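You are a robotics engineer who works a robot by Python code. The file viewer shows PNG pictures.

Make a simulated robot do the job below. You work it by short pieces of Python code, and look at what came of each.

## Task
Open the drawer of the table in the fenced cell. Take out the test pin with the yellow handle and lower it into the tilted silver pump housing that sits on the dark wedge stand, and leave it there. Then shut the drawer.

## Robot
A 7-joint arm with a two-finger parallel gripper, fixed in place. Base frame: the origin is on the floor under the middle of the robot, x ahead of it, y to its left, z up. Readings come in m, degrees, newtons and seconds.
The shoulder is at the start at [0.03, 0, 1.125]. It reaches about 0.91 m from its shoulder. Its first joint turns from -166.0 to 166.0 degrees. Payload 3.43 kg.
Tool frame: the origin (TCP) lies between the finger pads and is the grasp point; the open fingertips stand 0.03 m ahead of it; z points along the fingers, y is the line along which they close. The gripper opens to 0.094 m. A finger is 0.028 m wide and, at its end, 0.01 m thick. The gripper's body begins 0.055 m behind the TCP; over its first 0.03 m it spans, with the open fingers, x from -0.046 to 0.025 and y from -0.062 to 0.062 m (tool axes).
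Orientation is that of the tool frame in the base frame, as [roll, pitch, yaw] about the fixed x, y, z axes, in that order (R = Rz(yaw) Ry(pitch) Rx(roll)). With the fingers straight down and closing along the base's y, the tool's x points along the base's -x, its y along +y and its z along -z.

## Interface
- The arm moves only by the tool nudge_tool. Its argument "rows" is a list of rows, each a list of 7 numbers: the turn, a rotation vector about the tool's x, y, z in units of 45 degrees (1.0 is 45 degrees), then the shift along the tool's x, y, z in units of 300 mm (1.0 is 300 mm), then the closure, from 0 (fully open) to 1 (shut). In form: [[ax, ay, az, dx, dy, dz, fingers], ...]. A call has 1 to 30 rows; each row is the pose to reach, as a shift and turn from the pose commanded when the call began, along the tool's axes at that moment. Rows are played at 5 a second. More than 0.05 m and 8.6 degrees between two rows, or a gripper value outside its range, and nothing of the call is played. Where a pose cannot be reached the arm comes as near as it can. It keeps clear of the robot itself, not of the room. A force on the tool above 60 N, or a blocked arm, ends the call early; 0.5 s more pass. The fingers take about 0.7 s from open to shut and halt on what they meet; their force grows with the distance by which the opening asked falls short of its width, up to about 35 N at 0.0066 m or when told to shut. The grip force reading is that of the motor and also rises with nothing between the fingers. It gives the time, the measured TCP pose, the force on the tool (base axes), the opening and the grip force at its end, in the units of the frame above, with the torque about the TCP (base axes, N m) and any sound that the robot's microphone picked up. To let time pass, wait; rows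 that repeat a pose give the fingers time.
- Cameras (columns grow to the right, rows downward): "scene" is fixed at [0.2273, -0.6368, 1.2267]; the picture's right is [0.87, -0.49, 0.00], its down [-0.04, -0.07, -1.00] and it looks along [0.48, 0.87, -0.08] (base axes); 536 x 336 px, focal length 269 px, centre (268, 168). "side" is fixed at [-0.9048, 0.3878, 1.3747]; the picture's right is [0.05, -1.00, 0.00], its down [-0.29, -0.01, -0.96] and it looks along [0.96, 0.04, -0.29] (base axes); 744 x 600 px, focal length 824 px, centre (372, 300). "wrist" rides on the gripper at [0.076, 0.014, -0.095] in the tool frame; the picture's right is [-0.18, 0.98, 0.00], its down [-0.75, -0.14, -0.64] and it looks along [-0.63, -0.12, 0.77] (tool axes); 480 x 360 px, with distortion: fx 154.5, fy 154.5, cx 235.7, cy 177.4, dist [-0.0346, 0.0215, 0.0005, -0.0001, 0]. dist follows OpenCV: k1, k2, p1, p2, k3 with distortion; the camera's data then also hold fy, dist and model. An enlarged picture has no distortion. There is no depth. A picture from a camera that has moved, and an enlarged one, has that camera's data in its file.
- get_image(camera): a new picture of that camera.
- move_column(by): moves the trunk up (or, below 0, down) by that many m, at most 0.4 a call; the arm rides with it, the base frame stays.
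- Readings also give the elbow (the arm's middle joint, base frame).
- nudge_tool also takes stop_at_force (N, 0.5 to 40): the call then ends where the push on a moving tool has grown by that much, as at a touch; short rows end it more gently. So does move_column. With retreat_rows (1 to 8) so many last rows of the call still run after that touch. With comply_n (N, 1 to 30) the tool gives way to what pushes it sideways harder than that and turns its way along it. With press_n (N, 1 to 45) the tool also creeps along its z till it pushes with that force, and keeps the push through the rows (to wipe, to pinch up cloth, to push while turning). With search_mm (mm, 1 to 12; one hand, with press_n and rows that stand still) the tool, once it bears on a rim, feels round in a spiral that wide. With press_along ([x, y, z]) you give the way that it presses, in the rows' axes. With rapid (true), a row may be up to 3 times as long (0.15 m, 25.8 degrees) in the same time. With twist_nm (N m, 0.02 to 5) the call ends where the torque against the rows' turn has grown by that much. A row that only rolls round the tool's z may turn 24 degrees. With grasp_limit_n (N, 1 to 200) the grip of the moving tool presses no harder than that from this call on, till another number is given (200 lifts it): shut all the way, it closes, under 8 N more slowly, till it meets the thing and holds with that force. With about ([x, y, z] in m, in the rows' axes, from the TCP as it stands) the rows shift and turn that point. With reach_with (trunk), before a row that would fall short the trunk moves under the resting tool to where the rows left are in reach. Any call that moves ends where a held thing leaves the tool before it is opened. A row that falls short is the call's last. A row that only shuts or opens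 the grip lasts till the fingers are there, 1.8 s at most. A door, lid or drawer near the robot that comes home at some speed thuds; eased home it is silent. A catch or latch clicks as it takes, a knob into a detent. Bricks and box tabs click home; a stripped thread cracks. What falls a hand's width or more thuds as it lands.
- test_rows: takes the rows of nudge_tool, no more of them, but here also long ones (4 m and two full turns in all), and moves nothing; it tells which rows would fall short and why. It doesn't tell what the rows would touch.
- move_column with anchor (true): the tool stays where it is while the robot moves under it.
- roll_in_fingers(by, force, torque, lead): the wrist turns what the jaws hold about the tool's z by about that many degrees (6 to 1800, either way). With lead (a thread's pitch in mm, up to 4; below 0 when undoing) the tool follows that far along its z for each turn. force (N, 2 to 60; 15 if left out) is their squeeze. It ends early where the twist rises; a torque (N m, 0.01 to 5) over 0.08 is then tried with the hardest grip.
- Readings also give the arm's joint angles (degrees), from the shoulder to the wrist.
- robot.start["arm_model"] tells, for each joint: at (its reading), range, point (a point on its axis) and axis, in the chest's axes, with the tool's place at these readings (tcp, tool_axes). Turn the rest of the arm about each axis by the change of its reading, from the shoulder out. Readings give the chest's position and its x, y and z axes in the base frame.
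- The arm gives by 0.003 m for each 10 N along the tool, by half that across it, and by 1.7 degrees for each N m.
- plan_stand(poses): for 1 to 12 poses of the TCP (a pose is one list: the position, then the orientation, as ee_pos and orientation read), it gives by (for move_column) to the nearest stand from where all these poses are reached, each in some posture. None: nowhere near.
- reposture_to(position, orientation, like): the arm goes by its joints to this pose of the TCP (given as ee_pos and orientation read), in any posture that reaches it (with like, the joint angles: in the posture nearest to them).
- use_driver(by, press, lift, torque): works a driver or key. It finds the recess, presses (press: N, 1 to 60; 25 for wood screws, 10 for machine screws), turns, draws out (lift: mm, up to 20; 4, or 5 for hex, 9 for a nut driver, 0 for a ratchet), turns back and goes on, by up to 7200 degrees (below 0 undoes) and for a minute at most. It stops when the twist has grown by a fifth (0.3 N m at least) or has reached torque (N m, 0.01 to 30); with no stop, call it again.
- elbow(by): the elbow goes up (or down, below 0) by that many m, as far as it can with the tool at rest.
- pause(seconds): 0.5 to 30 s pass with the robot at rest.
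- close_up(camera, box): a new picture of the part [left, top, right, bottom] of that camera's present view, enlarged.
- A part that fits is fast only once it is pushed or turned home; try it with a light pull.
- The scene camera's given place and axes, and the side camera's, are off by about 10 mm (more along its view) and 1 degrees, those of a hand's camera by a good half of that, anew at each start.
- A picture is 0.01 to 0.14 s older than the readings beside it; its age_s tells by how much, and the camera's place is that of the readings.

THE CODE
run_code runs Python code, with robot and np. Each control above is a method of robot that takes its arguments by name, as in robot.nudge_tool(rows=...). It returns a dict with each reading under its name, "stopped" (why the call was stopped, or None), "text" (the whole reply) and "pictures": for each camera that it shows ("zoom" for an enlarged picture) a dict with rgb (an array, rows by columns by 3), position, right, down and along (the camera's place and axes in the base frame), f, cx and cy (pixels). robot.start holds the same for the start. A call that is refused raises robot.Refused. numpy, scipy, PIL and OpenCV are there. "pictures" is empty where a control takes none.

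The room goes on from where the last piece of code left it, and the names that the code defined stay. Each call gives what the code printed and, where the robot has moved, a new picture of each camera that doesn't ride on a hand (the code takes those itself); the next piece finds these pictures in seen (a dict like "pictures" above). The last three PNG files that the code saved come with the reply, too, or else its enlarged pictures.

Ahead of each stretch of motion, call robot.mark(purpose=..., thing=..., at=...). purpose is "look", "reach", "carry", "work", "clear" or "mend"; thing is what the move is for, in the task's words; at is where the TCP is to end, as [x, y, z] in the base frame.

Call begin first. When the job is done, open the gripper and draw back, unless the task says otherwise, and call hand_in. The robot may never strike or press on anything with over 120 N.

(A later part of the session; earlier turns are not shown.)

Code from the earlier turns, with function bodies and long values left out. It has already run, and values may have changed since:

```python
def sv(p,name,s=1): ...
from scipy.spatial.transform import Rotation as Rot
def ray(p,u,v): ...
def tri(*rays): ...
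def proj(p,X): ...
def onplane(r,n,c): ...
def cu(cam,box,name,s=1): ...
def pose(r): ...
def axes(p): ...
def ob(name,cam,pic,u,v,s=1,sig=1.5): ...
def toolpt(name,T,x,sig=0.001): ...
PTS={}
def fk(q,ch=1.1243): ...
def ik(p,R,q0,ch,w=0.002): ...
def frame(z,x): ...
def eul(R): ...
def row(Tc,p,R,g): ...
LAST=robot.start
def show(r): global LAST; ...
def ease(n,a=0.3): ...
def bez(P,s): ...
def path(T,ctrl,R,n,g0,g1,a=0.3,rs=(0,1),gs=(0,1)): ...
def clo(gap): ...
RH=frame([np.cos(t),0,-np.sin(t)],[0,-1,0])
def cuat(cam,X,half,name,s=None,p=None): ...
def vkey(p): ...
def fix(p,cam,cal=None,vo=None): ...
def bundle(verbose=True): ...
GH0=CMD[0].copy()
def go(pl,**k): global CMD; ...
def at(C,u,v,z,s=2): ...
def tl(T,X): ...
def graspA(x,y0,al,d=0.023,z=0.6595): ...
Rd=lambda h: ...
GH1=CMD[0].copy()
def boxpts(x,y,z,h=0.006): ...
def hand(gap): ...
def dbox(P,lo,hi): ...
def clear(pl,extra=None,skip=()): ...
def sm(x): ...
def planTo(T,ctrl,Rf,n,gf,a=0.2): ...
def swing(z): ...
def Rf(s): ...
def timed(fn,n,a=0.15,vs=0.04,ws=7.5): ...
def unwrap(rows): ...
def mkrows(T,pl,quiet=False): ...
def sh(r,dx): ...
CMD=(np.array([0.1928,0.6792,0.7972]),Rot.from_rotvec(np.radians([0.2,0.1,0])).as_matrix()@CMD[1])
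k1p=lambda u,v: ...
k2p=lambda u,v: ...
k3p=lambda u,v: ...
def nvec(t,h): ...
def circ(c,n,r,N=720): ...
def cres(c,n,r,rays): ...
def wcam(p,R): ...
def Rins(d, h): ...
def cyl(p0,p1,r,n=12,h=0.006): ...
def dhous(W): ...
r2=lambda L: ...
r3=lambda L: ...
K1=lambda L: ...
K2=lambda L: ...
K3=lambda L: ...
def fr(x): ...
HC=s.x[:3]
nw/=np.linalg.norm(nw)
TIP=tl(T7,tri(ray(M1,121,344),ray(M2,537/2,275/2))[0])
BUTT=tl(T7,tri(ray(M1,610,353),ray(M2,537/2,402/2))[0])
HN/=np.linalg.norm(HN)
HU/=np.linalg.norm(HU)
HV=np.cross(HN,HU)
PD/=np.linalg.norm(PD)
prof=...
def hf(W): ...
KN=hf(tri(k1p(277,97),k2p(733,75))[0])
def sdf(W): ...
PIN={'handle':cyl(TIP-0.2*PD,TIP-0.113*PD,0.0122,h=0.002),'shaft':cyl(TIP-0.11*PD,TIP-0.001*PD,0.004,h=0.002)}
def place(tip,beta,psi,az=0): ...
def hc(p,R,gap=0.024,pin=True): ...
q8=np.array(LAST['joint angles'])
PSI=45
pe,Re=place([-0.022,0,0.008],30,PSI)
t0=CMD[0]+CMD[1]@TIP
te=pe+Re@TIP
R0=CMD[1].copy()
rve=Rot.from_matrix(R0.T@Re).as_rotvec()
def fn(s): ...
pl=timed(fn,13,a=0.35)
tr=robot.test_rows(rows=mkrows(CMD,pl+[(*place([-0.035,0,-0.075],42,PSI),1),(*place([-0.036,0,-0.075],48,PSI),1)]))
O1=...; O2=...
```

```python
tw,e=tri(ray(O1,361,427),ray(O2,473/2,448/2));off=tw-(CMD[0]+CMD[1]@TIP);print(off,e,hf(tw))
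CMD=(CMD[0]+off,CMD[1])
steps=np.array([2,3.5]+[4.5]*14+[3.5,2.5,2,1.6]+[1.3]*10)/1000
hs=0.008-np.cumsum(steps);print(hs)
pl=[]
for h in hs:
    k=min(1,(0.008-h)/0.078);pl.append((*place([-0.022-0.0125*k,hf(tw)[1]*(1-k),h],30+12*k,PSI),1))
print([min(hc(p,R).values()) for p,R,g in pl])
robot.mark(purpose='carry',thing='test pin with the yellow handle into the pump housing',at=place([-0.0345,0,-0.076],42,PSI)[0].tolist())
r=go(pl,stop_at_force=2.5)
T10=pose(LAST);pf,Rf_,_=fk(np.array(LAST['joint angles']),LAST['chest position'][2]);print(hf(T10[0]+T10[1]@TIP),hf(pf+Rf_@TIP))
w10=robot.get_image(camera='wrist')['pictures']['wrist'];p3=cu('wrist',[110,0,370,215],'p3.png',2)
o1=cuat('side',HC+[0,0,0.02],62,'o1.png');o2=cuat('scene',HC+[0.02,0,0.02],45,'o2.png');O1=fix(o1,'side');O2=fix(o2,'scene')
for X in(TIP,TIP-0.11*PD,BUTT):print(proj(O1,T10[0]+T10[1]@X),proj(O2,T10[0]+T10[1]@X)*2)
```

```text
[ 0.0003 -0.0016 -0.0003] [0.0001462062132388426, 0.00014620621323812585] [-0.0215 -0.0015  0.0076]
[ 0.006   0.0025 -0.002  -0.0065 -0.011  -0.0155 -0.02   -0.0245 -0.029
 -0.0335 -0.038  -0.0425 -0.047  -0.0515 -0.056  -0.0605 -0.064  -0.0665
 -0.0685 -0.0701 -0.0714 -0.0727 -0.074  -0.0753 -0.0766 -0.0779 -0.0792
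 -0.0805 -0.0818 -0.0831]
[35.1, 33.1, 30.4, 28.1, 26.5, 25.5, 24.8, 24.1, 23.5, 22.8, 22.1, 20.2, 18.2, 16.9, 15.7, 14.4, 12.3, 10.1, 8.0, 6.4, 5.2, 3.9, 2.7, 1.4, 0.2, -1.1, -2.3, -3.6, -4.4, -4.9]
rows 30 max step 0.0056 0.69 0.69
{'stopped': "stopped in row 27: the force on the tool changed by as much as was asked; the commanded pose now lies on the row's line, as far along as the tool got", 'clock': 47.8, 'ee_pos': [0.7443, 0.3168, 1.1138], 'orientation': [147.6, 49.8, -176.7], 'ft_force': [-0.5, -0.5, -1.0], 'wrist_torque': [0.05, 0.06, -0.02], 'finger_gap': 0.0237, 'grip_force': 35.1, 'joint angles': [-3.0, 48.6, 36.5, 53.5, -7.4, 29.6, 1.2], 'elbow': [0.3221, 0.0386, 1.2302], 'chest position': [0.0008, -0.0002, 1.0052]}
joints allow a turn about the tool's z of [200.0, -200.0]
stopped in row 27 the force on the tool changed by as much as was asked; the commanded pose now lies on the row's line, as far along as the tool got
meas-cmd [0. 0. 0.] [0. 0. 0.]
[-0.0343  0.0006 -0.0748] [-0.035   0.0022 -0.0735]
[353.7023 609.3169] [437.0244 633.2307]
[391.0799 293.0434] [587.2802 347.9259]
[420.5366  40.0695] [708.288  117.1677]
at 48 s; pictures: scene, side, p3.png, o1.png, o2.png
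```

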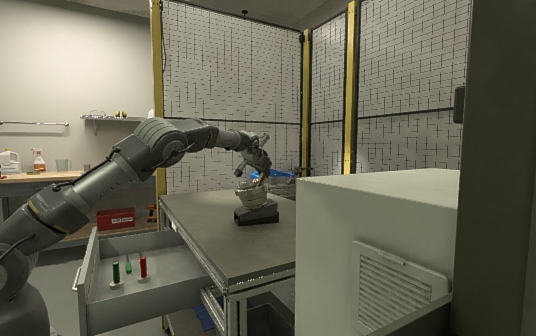

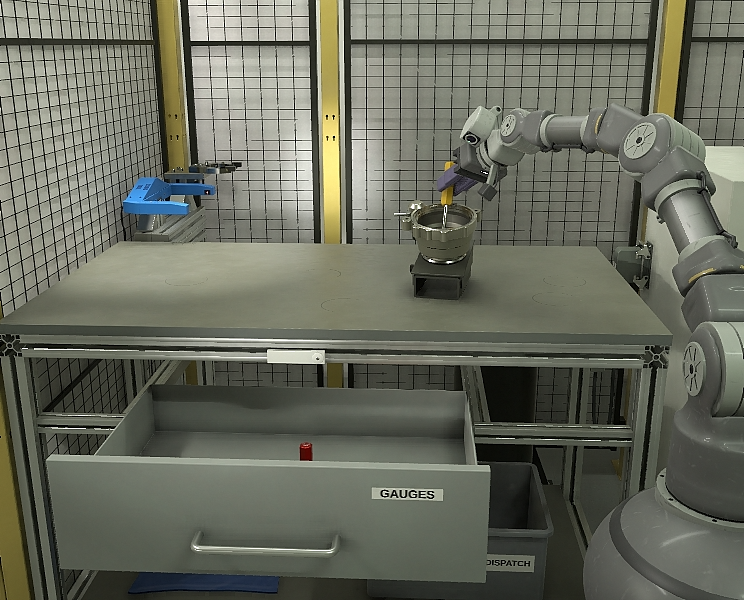

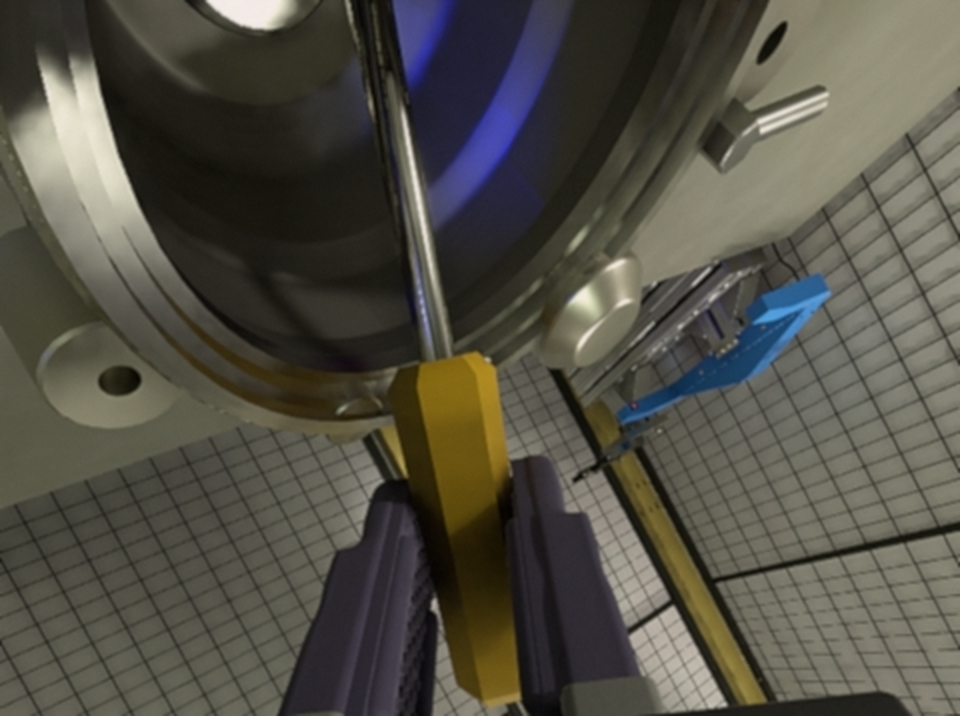

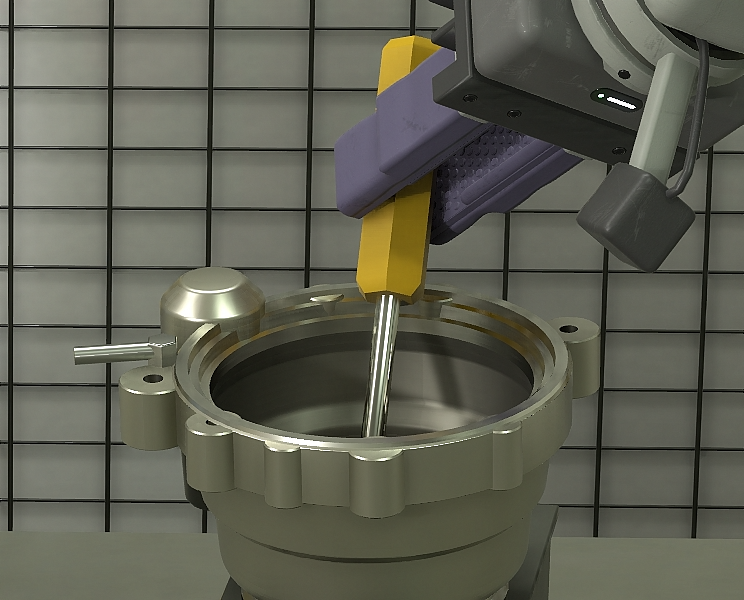

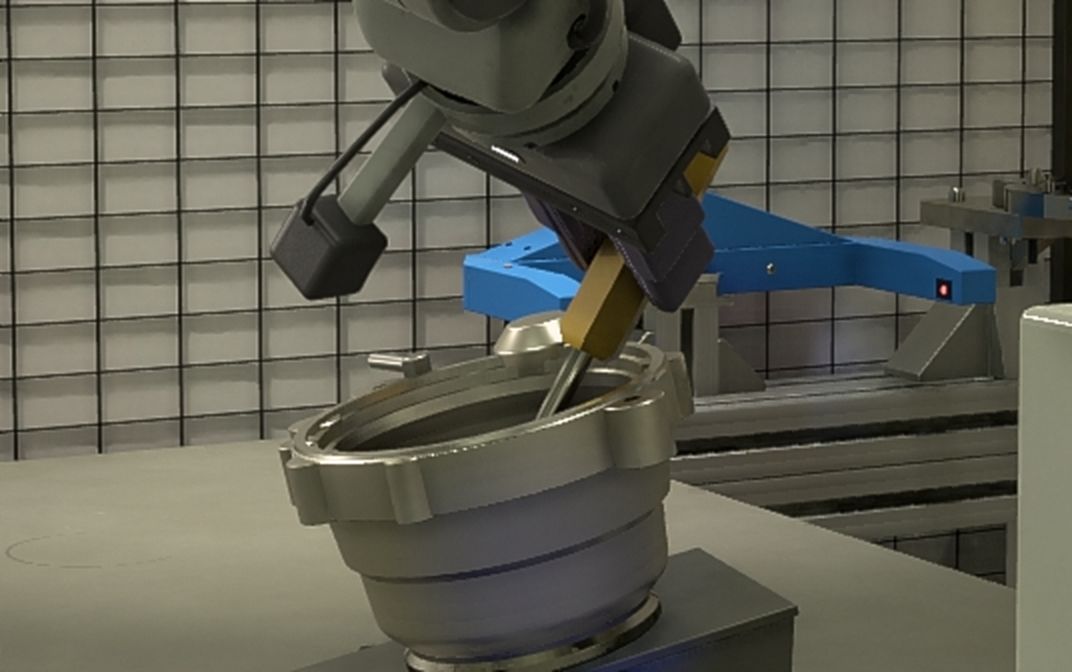

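```python
tp=[-0.0345,0,-0.0745]
CMD=place(tp,42,PSI)
bs=42+np.cumsum([0.5,0.8,0.8,0.7,0.6,0.5]+[0.4]*12)
pl=[(*place(tp,b,PSI),1) for b in bs]
print(robot.test_rows(rows=mkrows(CMD,pl))['text'])
robot.mark(purpose='carry',thing='test pin with the yellow handle into the pump housing',at=place(tp,47,PSI)[0].tolist())
r=go(pl,stop_at_force=2.5)
T11=pose(LAST);pf,Rf_,_=fk(np.array(LAST['joint angles']),LAST['chest position'][2]);print(hf(T11[0]+T11[1]@TIP),hf(pf+Rf_@TIP),np.degrees(np.arccos(-(T11[1]@PD)@HN)),hc(*T11))
w11=robot.get_image(camera='wrist')['pictures']['wrist'];p3=cu('wrist',[110,0,370,215],'p3.png',2)
o1=cuat('side',HC+[0,0,0.02],62,'o1.png');o2=cuat('scene',HC+[0.02,0,0.02],45,'o2.png');O1=fix(o1,'side');O2=fix(o2,'scene')
for X in(TIP,TIP-0.11*PD,BUTT):print(proj(O1,T11[0]+T11[1]@X),proj(O2,T11[0]+T11[1]@X)*2)
```

```text
rows 18 max step 0.0022 0.8 0.8
every row is in reach
rows 18 max step 0.0022 0.8 0.8
{'stopped': "stopped in row 5: the force on the tool changed by as much as was asked; the commanded pose now lies on the row's line, as far along as the tool got", 'clock': 49.4, 'ee_pos': [0.7495, 0.3166, 1.1117], 'orientation': [147.3, 47.6, -176.9], 'ft_force': [-0.6, 0.3, -0.8], 'wrist_torque': [0.01, 0.04, 0.02], 'finger_gap': 0.0237, 'grip_force': 35.7, 'joint angles': [-3.9, 50.5, 36.3, 49.1, -7.0, 33.9, 1.5], 'elbow': [0.3294, 0.0412, 1.214], 'chest position': [0.0008, -0.0002, 1.0052]}
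joints allow a turn about the tool's z of [190.0, -190.0]
stopped in row 5 the force on the tool changed by as much as was asked; the commanded pose now lies on the row's line, as far along as the tool got
meas-cmd [0. 0. 0.] [0. 0. 0.]
[-0.0345  0.0006 -0.0745] [-0.0356  0.0012 -0.0729] 44.25141757494937 {'fing': 11.6, 'body': 49.3, 'box': 88.7, 'brk': 131.7, 'head': 115.6, 'cam': 66.3, 'wrist': 89.4, 'handle': 4.6, 'shaft': 2.1}
[353.8678 608.7205] [436.404  632.5635]
[391.0496 296.5233] [596.2809 352.5728]
[420.2195  47.9092] [724.6707 126.7981]
at 49 s; pictures: scene, side, p3.png, o1.png, o2.png
```

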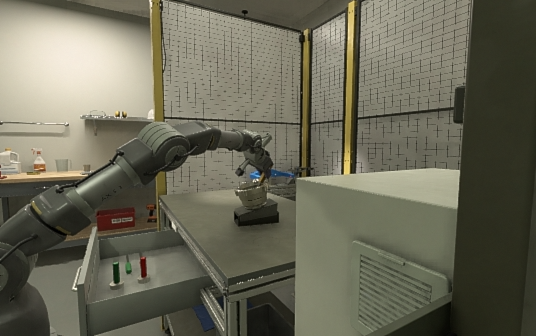

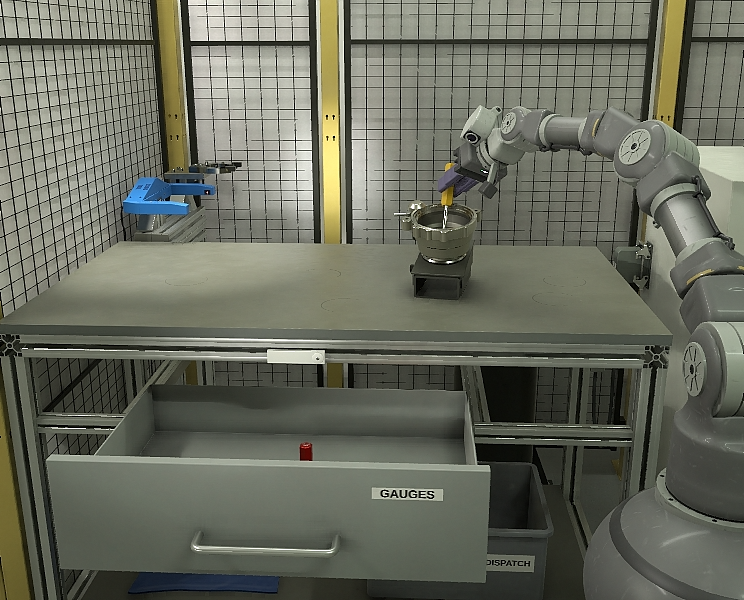

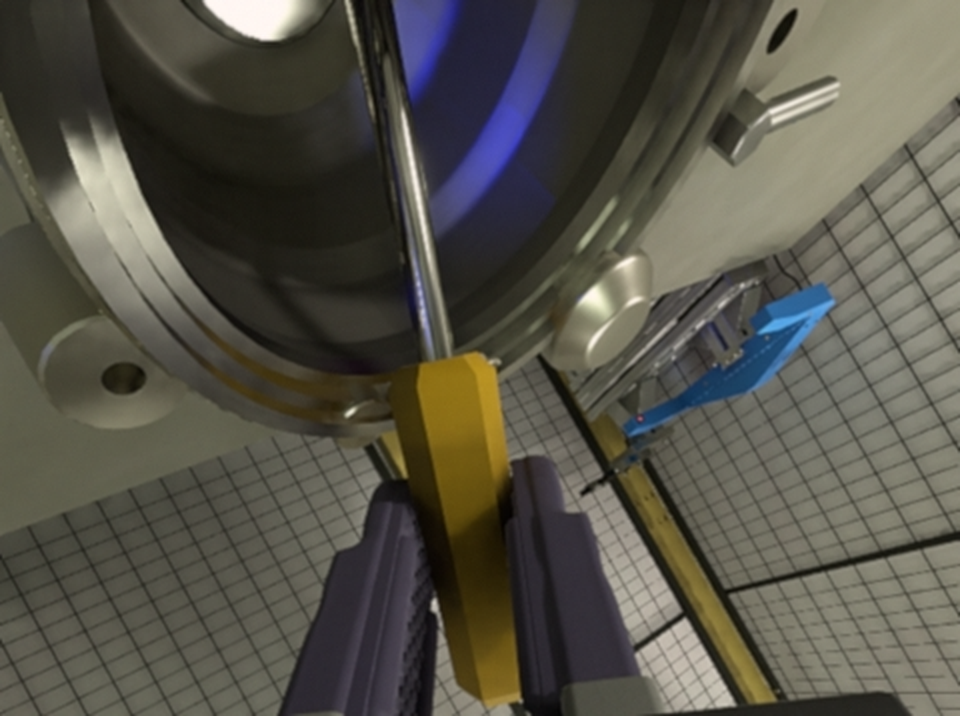

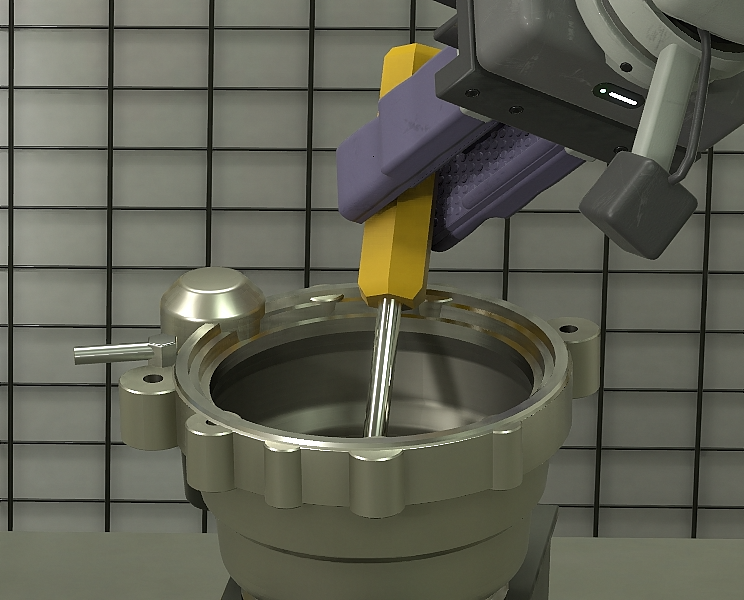

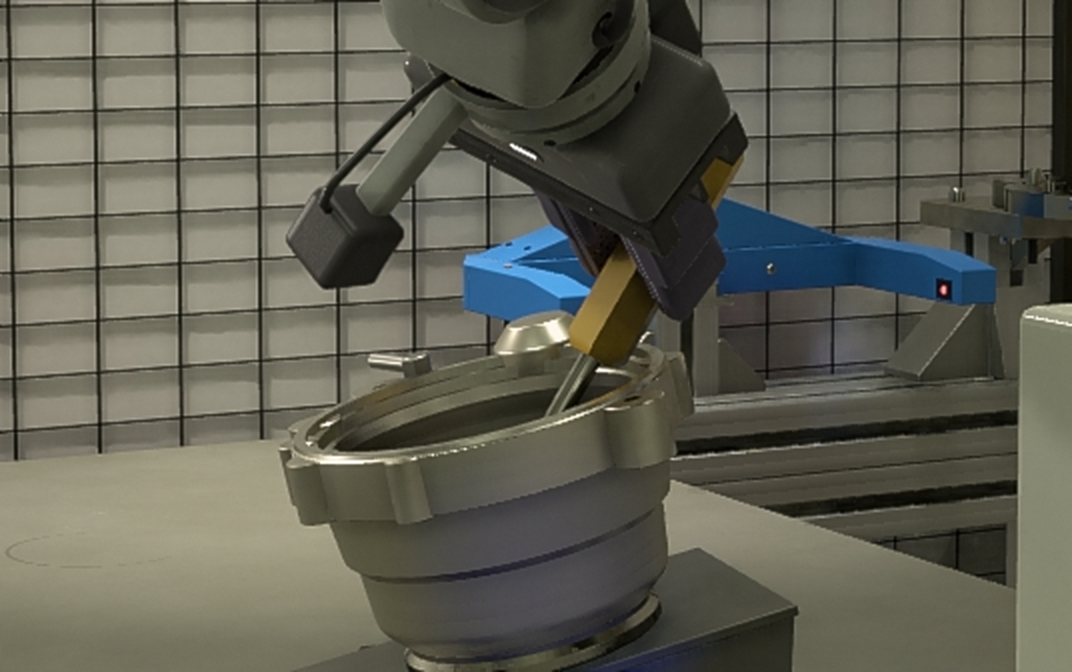

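```python
CMD=place(tp,44.3,PSI)
robot.mark(purpose='clear',thing='test pin with the yellow handle',at=CMD[0].tolist())
r=go([(CMD[0],CMD[1],clo(g)) for g in(0.024,0.028,0.032,0.038,0.046)])
w12=robot.get_image(camera='wrist')['pictures']['wrist'];p4=cu('wrist',[110,0,370,215],'p4.png',2)
o3=cuat('side',HC+[0,0,0.02],62,'o3.png');o4=cuat('scene',HC+[0.02,0,0.02],45,'o4.png')
```

```text
rows 5 max step 0.0 0.0 0.0
{'stopped': None, 'clock': 51.1, 'ee_pos': [0.7496, 0.3163, 1.1117], 'orientation': [146.9, 46.9, -177.3], 'ft_force': [-0.4, -0.5, 0.1], 'wrist_torque': [0.0, 0.0, 0.0], 'finger_gap': 0.0456, 'grip_force': 0.0, 'joint angles': [-3.9, 50.8, 36.4, 48.6, -6.7, 34.6, 1.5], 'elbow': [0.3283, 0.0428, 1.2113], 'chest position': [0.0008, -0.0002, 1.0052]}
mean force [-0.14, 0.03, -0.09]
joints allow a turn about the tool's z of [190.0, -190.0]
meas-cmd [0.2 0.7 0.1] [ 0.04  0.7  -0.1 ]
at 51 s; pictures: scene, side, p4.png, o3.png, o4.png
```

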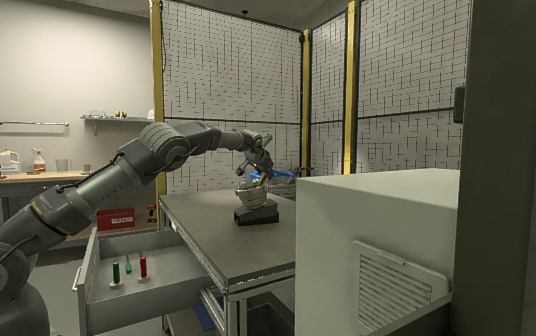

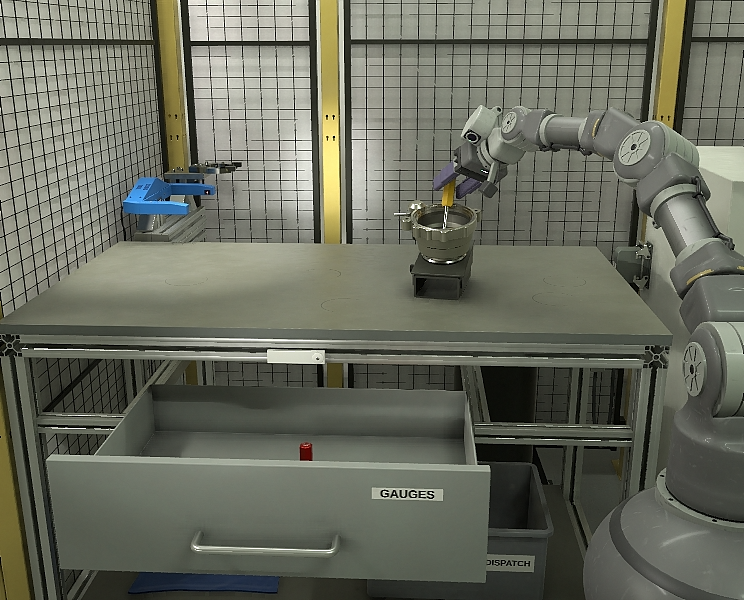

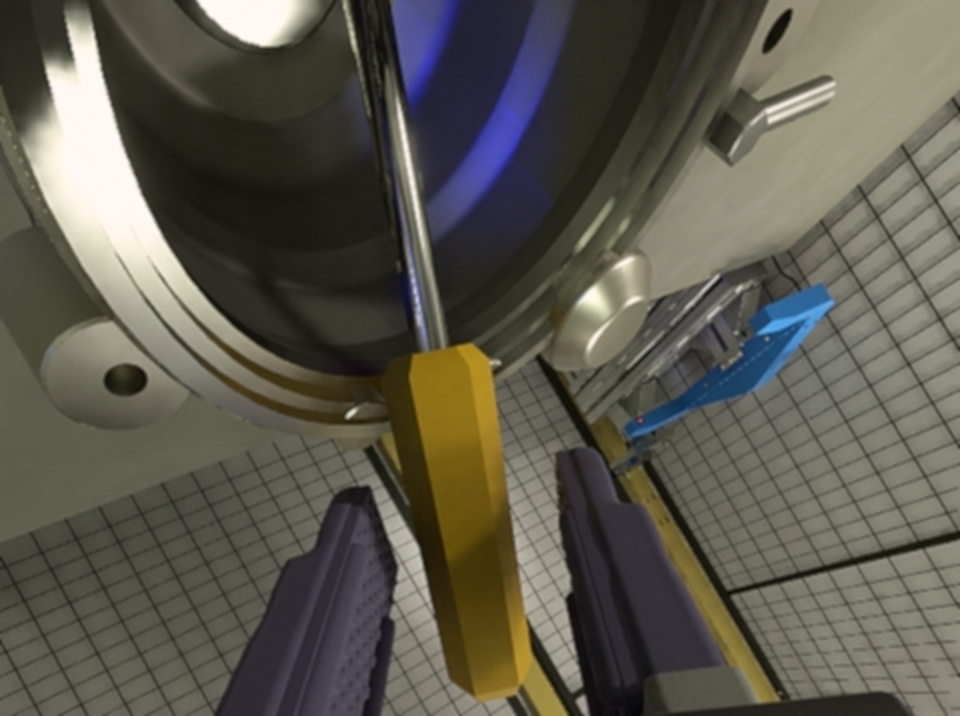

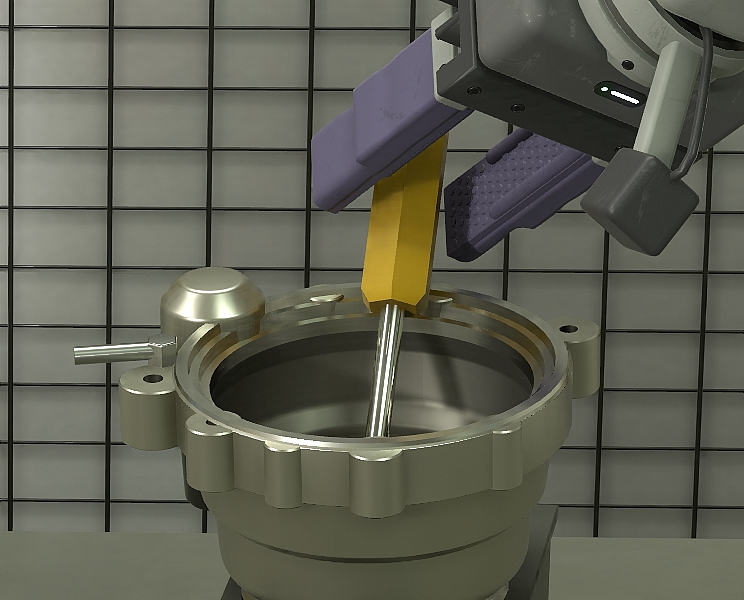

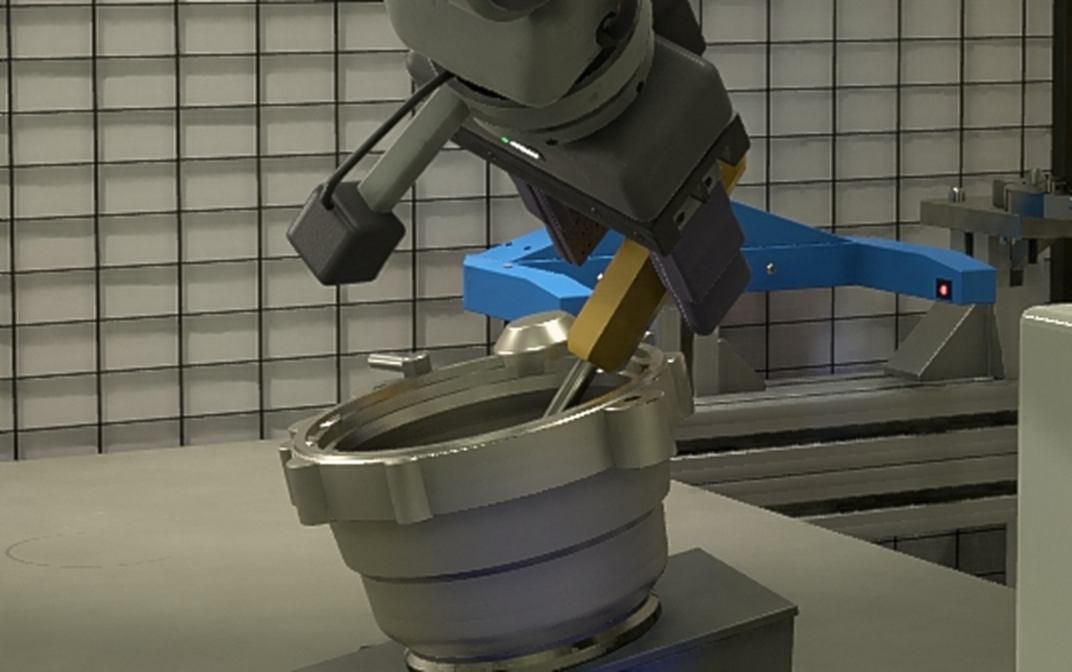

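```python
CMD=(np.array([0.7493,0.3163,1.1119]),pose(LAST)[1])
Tp=place([-0.037,0,-0.076],46,PSI);pinW=np.vstack([Tp[0]+P_@Tp[1].T for P_ in PIN.values()])
from scipy.spatial import cKDTree
kd=cKDTree(pinW)
bk=CMD[0]-CMD[1][:,2]*0.06+[-0.01,0,0]
plA=path(CMD,[CMD[0]-CMD[1][:,2]*0.035,bk],CMD[1],5,clo(0.046),clo(0.046),a=0.4)
GH1n=GH1+[0.0003,0,0.0005]
pre2=GH1n-RH[:,2]*0.045
plB=path((bk,CMD[1]),[[0.45,0.33,1.2],[0.05,0.6,1.12],pre2+[-0.05,0,0.12],pre2],RH,30,clo(0.046),clo(0.036),a=0.2,rs=(0.05,0.8),gs=(0.3,0.31))
HA=np.vstack(list(hand(0.046).values()))
q=np.array(LAST['joint angles'])
for i,(p,R,g) in enumerate(plA+plB):
    W=p+HA@R.T;q,e=ik(p,R,q,1.005)
    if i%2==0:print(p,round(kd.query(W)[0].min(),3),round(sdf(W).min(),3),q.round(0))
clear(plB);mkrows((bk,CMD[1]),plB)
print(robot.test_rows(rows=mkrows(CMD,plA[-1:]+plB[1::2]+[(GH1n,RH,0.5),(GH0,RH,0.5)],True))['text'])
s1=cuat('side',[0.072,0.6,0.7],100,'s1.png');S1=fix(s1,'side')
for n in('hRb','hLb'):print(proj(S1,PTS[n]+[-0.3405,0,0]))
```

```text
[0.7469 0.314  1.1142] 0.007 0.013 [-3. 50. 37. 49. -7. 35.  2.]
[0.7206 0.2924 1.1358] 0.026 0.033 [ 2. 44. 39. 59. -5. 32.  1.]
[0.7042 0.2818 1.1462] 0.046 0.046 [ 5. 40. 40. 64. -3. 31.  1.]
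[0.6973 0.2832 1.1477] 0.05 0.048 [ 5. 39. 41. 66. -3. 31.  1.]
[0.6578 0.2928 1.1542] 0.075 0.063 [ 7. 33. 42. 76. -1. 26.  3.]
[0.5866 0.3157 1.1599] 0.129 0.089 [ 4. 22. 40. 87. -5. 25.  5.]
[0.5103 0.3459 1.1587] 0.194 0.134 [ -4.  13.  36.  96. -14.  26.  13.]
[0.4357 0.379  1.1504] 0.261 0.191 [-15.   8.  35. 101. -29.  30.  26.]
[0.3629 0.4138 1.1354] 0.32 0.255 [-25.   7.  37. 104. -44.  39.  38.]
[0.2923 0.4492 1.1132] 0.382 0.324 [-37.  11.  40. 104. -55.  51.  47.]
[0.2245 0.4841 1.083 ] 0.444 0.393 [-49.  19.  41. 101. -62.  65.  51.]
[0.1607 0.5175 1.0437] 0.507 0.46 [-61.  29.  41.  96. -66.  77.  52.]
[0.1032 0.5477 0.9938] 0.566 0.525 [-73.  40.  39.  88. -69.  86.  49.]
[0.0559 0.5726 0.9317] 0.62 0.585 [-82.  52.  36.  79. -72.  92.  45.]
[0.0255 0.5891 0.8576] 0.662 0.634 [-87.  62.  34.  72. -74.  91.  48.]
[0.0199 0.5952 0.7836] 0.685 0.662 [-89.  70.  32.  68. -77.  88.  51.]
[0.0288 0.5957 0.7438] 0.689 0.669 [-89.  75.  31.  66. -78.  86.  52.]
[0.0313 0.5957 0.7372] 0.689 0.67 [-89.  75.  30.  66. -78.  86.  52.]
{'front': (0.0419, 'fing', 29), 'inner': (0.0574, 'fing', 29), 'table': (0.2065, 'fing', 0), 'floor': (0.0984, 'fing', 29), 'gg': (0.1254, 'fing', 29), 'rg': (0.2244, 'fing', 29), 'gpin': (0.1916, 'fing', 29), 'wallL': (0.2722, 'brk', 29)}
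rows 30 max step 0.041 5.25 5.25
every row is in reach
[652.2267 373.4716]
[141.3927 357.9073]
at 51 s; pictures: scene, side, s1.png
```

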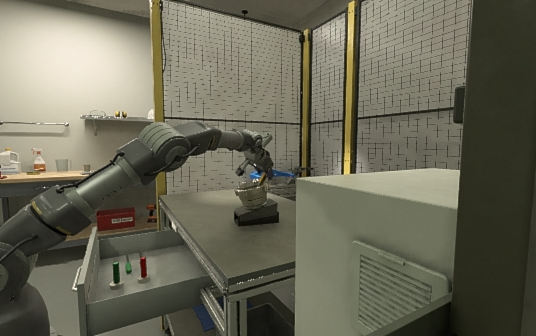

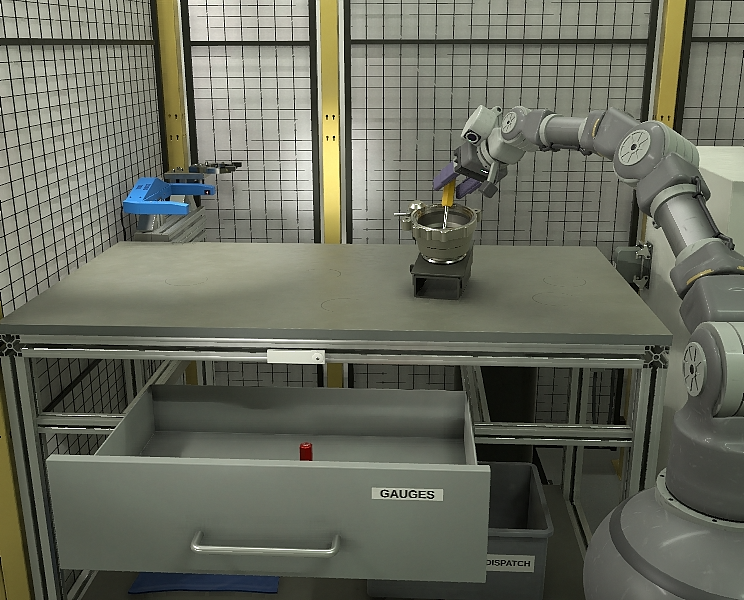

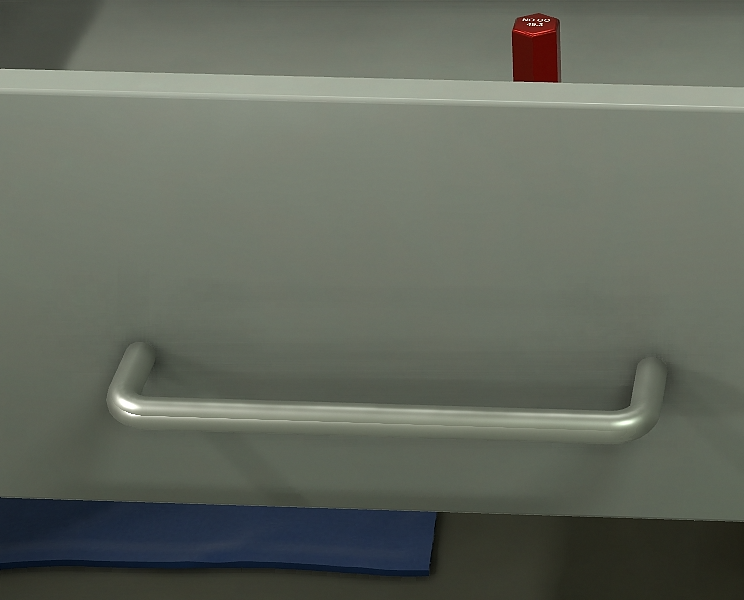

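```python
robot.mark(purpose='clear',thing='test pin with the yellow handle',at=bk.tolist());r=go(plA)
o5=cuat('side',HC+[0,0,0.02],62,'o5.png')
if r['stopped'] is None:
    robot.mark(purpose='reach',thing='drawer handle',at=pre2.tolist());r=go(plB)
T13=pose(LAST);pf,Rf_,_=fk(np.array(LAST['joint angles']),LAST['chest position'][2]);print(pf,eul(Rf_))
w13=robot.get_image(camera='wrist')['pictures']['wrist'];sv(w13,'w13.png',2)
for n in ['hRb','hLb']:print(n,proj(fix(w13,'wrist'),PTS[n]+[-0.3405,0,0])*2)
o6=cuat('side',HC+[0,0,0.02],62,'o6.png');o7=cuat('scene',HC+[0.02,0,0.02],45,'o7.png')
```

```text
rows 5 max step 0.0222 0.0 0.0
{'stopped': None, 'clock': 52.6, 'ee_pos': [0.703, 0.2807, 1.1451], 'orientation': [146.9, 47.1, -177.5], 'ft_force': [-0.6, 0.1, 0.3], 'wrist_torque': [0.02, -0.04, 0.01], 'finger_gap': 0.0456, 'grip_force': 0.0, 'joint angles': [5.1, 39.6, 40.4, 65.0, -3.0, 30.7, 0.5], 'elbow': [0.284, 0.0017, 1.2713], 'chest position': [0.0007, -0.0003, 1.0052]}
joints allow a turn about the tool's z of [200.0, -200.0]
meas-cmd [-1.2 -1.1 -1.1] [ 0.01 -0.2  -0.2 ]
rows 30 max step 0.041 5.25 5.25
{'stopped': None, 'clock': 59.0, 'ee_pos': [0.0327, 0.5964, 0.7338], 'orientation': [-129.8, 0.1, -89.9], 'ft_force': [0.3, 0.0, 0.2], 'wrist_torque': [-0.01, -0.01, -0.02], 'finger_gap': 0.0361, 'grip_force': 0.0, 'joint angles': [-89.2, 75.7, 30.0, 64.9, -78.5, 85.6, 52.3], 'elbow': [0.0146, 0.3605, 1.064], 'chest position': [0.0005, -0.0, 1.0046]}
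joints allow a turn about the tool's z of [120.0, -220.0]
meas-cmd [ 1.4  0.7 -3.4] [ 0.1 -0.2  0.1]
[0.0326 0.5968 0.7341] [-129.6975    0.0828  -90.0684]
hRb [366.9366  40.2675]
hLb [466.9799 386.9016]
at 59 s; pictures: scene, side, w13.png, o6.png, o7.png
```

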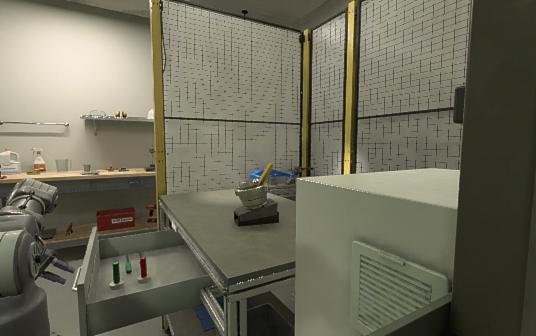

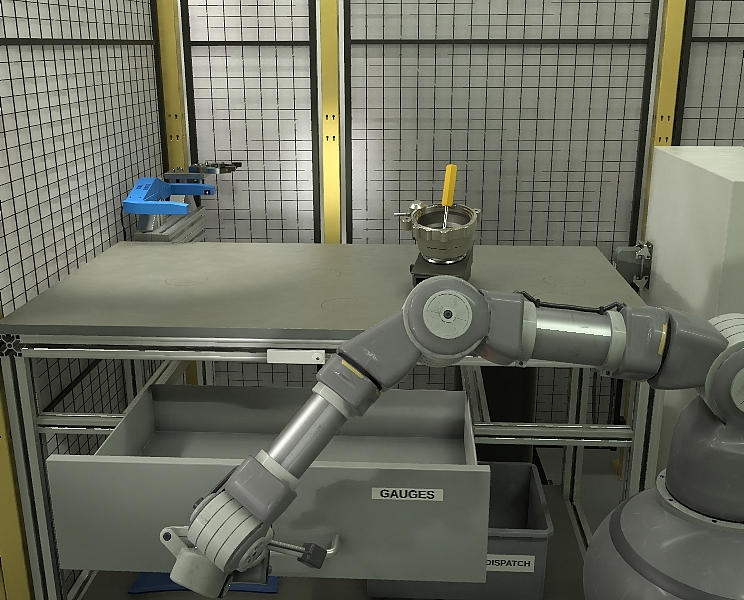

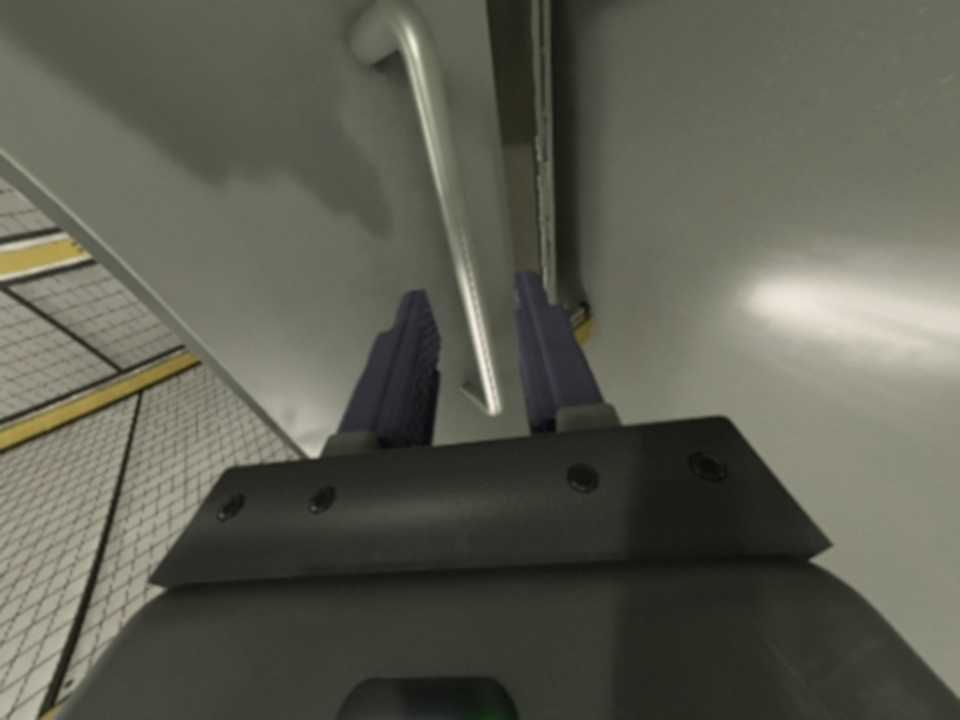

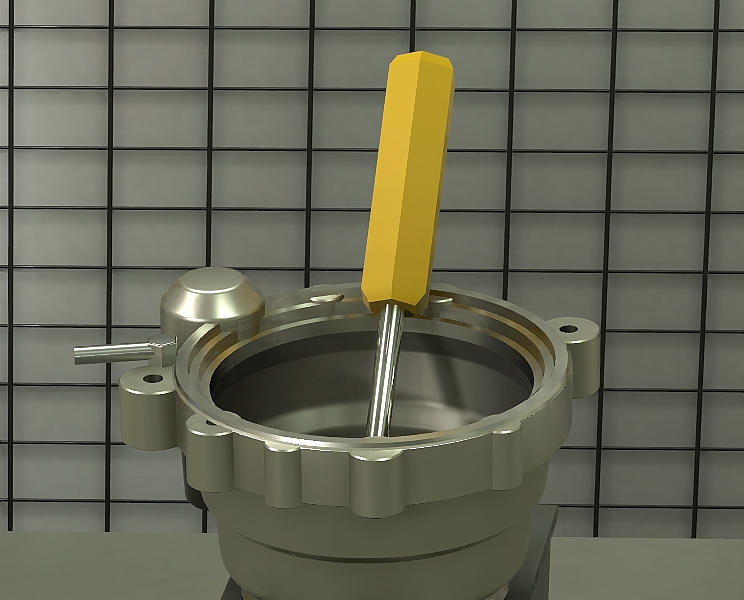

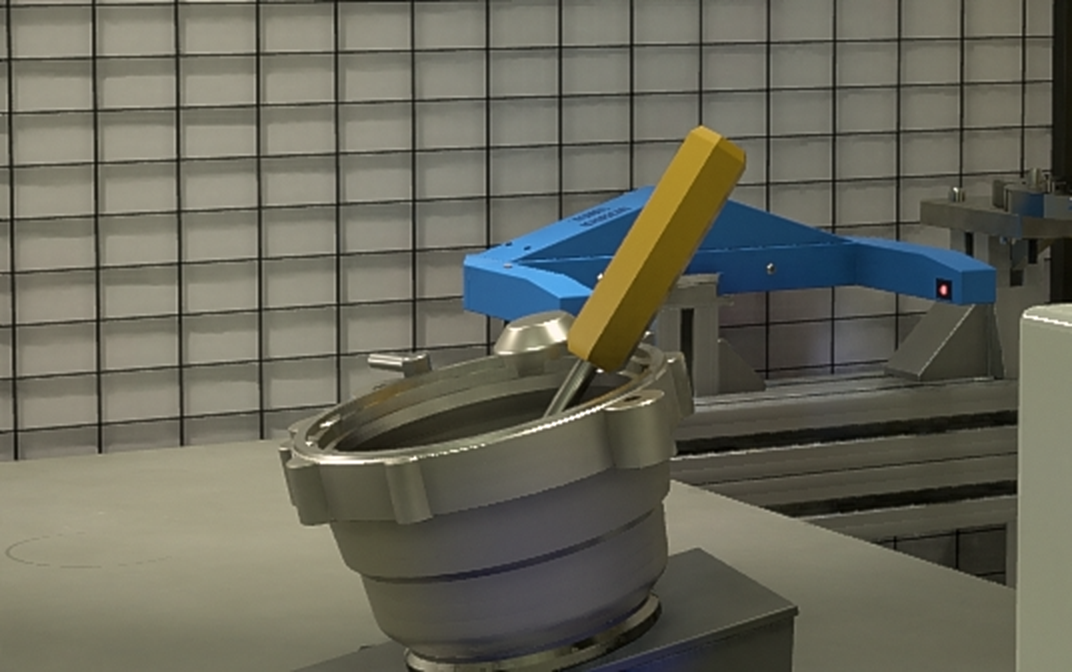

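```python
CMD=(np.array([0.0326,0.5965,0.734]),Rot.from_rotvec(np.radians([0.05,-0.15,0])).as_matrix()@RH)
robot.mark(purpose='reach',thing='drawer handle',at=GH1n.tolist())
r=go(path(CMD,[GH1n-RH[:,2]*0.02,GH1n],RH,5,clo(0.036),clo(0.036),a=0.4)+[(GH1n,RH,1.0)])
if r['stopped'] is None and 0.008<r['finger_gap']<0.015 and np.linalg.norm(r['ft_force'])<15:
    E=np.array([GH0[0]-0.008,GH1n[1],GH1n[2]-0.0003])
    pl=path(CMD,[E],RH,24,1,1,a=0.3)
    tr=robot.test_rows(rows=mkrows(CMD,pl));print(tr['text'])
    if 'every row' in tr['text']:
        robot.mark(purpose='work',thing='drawer',at=(E+[0.009,0,0]).tolist());r=go(pl,comply_n=8)
u1=cu('scene',[140,205,260,300],'u1.png',2)
```

```text
rows 6 max step 0.014 0.05 0.05
{'stopped': None, 'clock': 61.0, 'ee_pos': [0.0673, 0.5964, 0.7083], 'orientation': [-129.6, 0.1, -89.7], 'ft_force': [2.6, 0.7, 3.0], 'wrist_torque': [-0.1, -0.05, 0.02], 'finger_gap': 0.0121, 'grip_force': 34.8, 'joint angles': [-86.9, 77.5, 28.0, 65.4, -80.1, 82.0, 52.4], 'elbow': [0.032, 0.3602, 1.051], 'chest position': [0.0007, -0.0002, 1.0046]}
joints allow a turn about the tool's z of [120.0, -220.0]
meas-cmd [1.5 0.7 0. ] [ 0.1 -0.4  0.3]
rows 24 max step 0.0197 0.0 0.0
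every row is in reach
rows 24 max step 0.0197 0.0 0.0
{'stopped': None, 'clock': 66.1, 'ee_pos': [0.3956, 0.5961, 0.7091], 'orientation': [-129.9, 0.0, -89.9], 'ft_force': [-3.8, 2.2, 0.6], 'wrist_torque': [0.06, -0.04, 0.08], 'finger_gap': 0.0117, 'grip_force': 35.0, 'joint angles': [-62.7, 78.6, 17.0, 56.7, -85.1, 59.2, 31.6], 'elbow': [0.1868, 0.3273, 1.0428], 'chest position': [0.0004, 0.0001, 1.0046]}
joints allow a turn about the tool's z of [140.0, -200.0]
meas-cmd [-1.9  0.4  1.1] [ 0.  -0.1  0.1]
at 66 s; pictures: scene, side, u1.png
```

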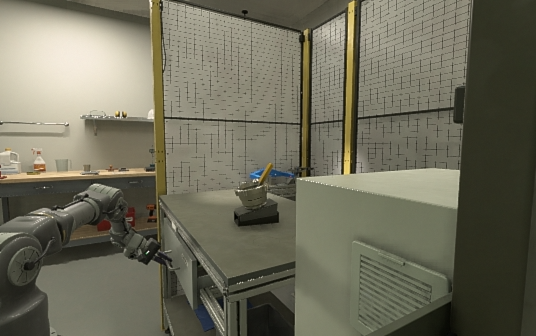

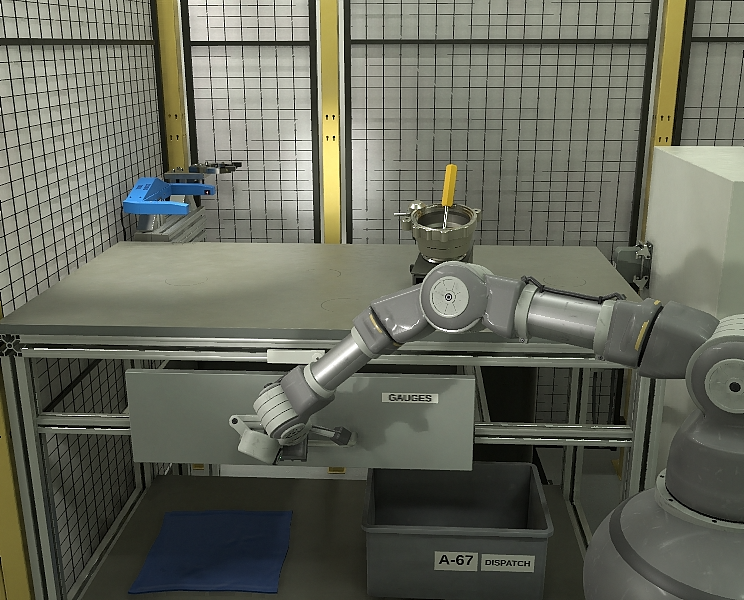

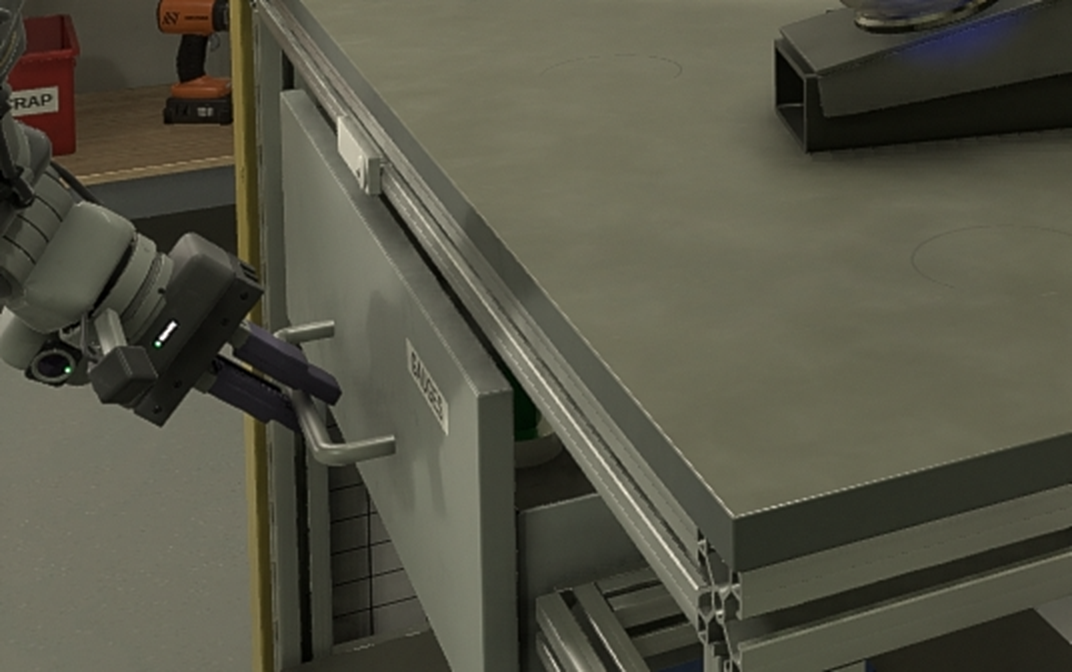

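```python
xs=np.cumsum([1.5,2.2,2.2,2,1.6,1.3,1.2,1.2,1.1,1.1,1,1])/1000
robot.mark(purpose='work',thing='drawer',at=(CMD[0]+[0.011,0,0]).tolist())
r=go([(CMD[0]+[x,0,0],RH,1) for x in xs],stop_at_force=7)
u2=cu('scene',[140,205,260,300],'u2.png',2);u3=cu('side',[365,360,495,475],'u3.png')
```

```text
rows 12 max step 0.0022 0.0 0.0
{'stopped': "stopped in row 10: the force on the tool changed by as much as was asked; the commanded pose now lies on the row's line, as far along as the tool got", 'clock': 69.2, 'ee_pos': [0.4074, 0.5954, 0.7088], 'orientation': [-129.9, 0.0, -89.9], 'ft_force': [-3.5, 0.0, 1.4], 'wrist_torque': [-0.09, 0.16, 0.02], 'finger_gap': 0.0117, 'grip_force': 35.3, 'joint angles': [-62.1, 79.2, 16.8, 55.2, -84.8, 58.6, 30.3], 'elbow': [0.1902, 0.3254, 1.0372], 'chest position': [0.0005, -0.0, 1.0046]}
joints allow a turn about the tool's z of [140.0, -200.0]
stopped in row 10 the force on the tool changed by as much as was asked; the commanded pose now lies on the row's line, as far along as the tool got
meas-cmd [0. 0. 0.] [0. 0. 0.]
at 69 s; pictures: scene, side, u2.png, u3.png
```

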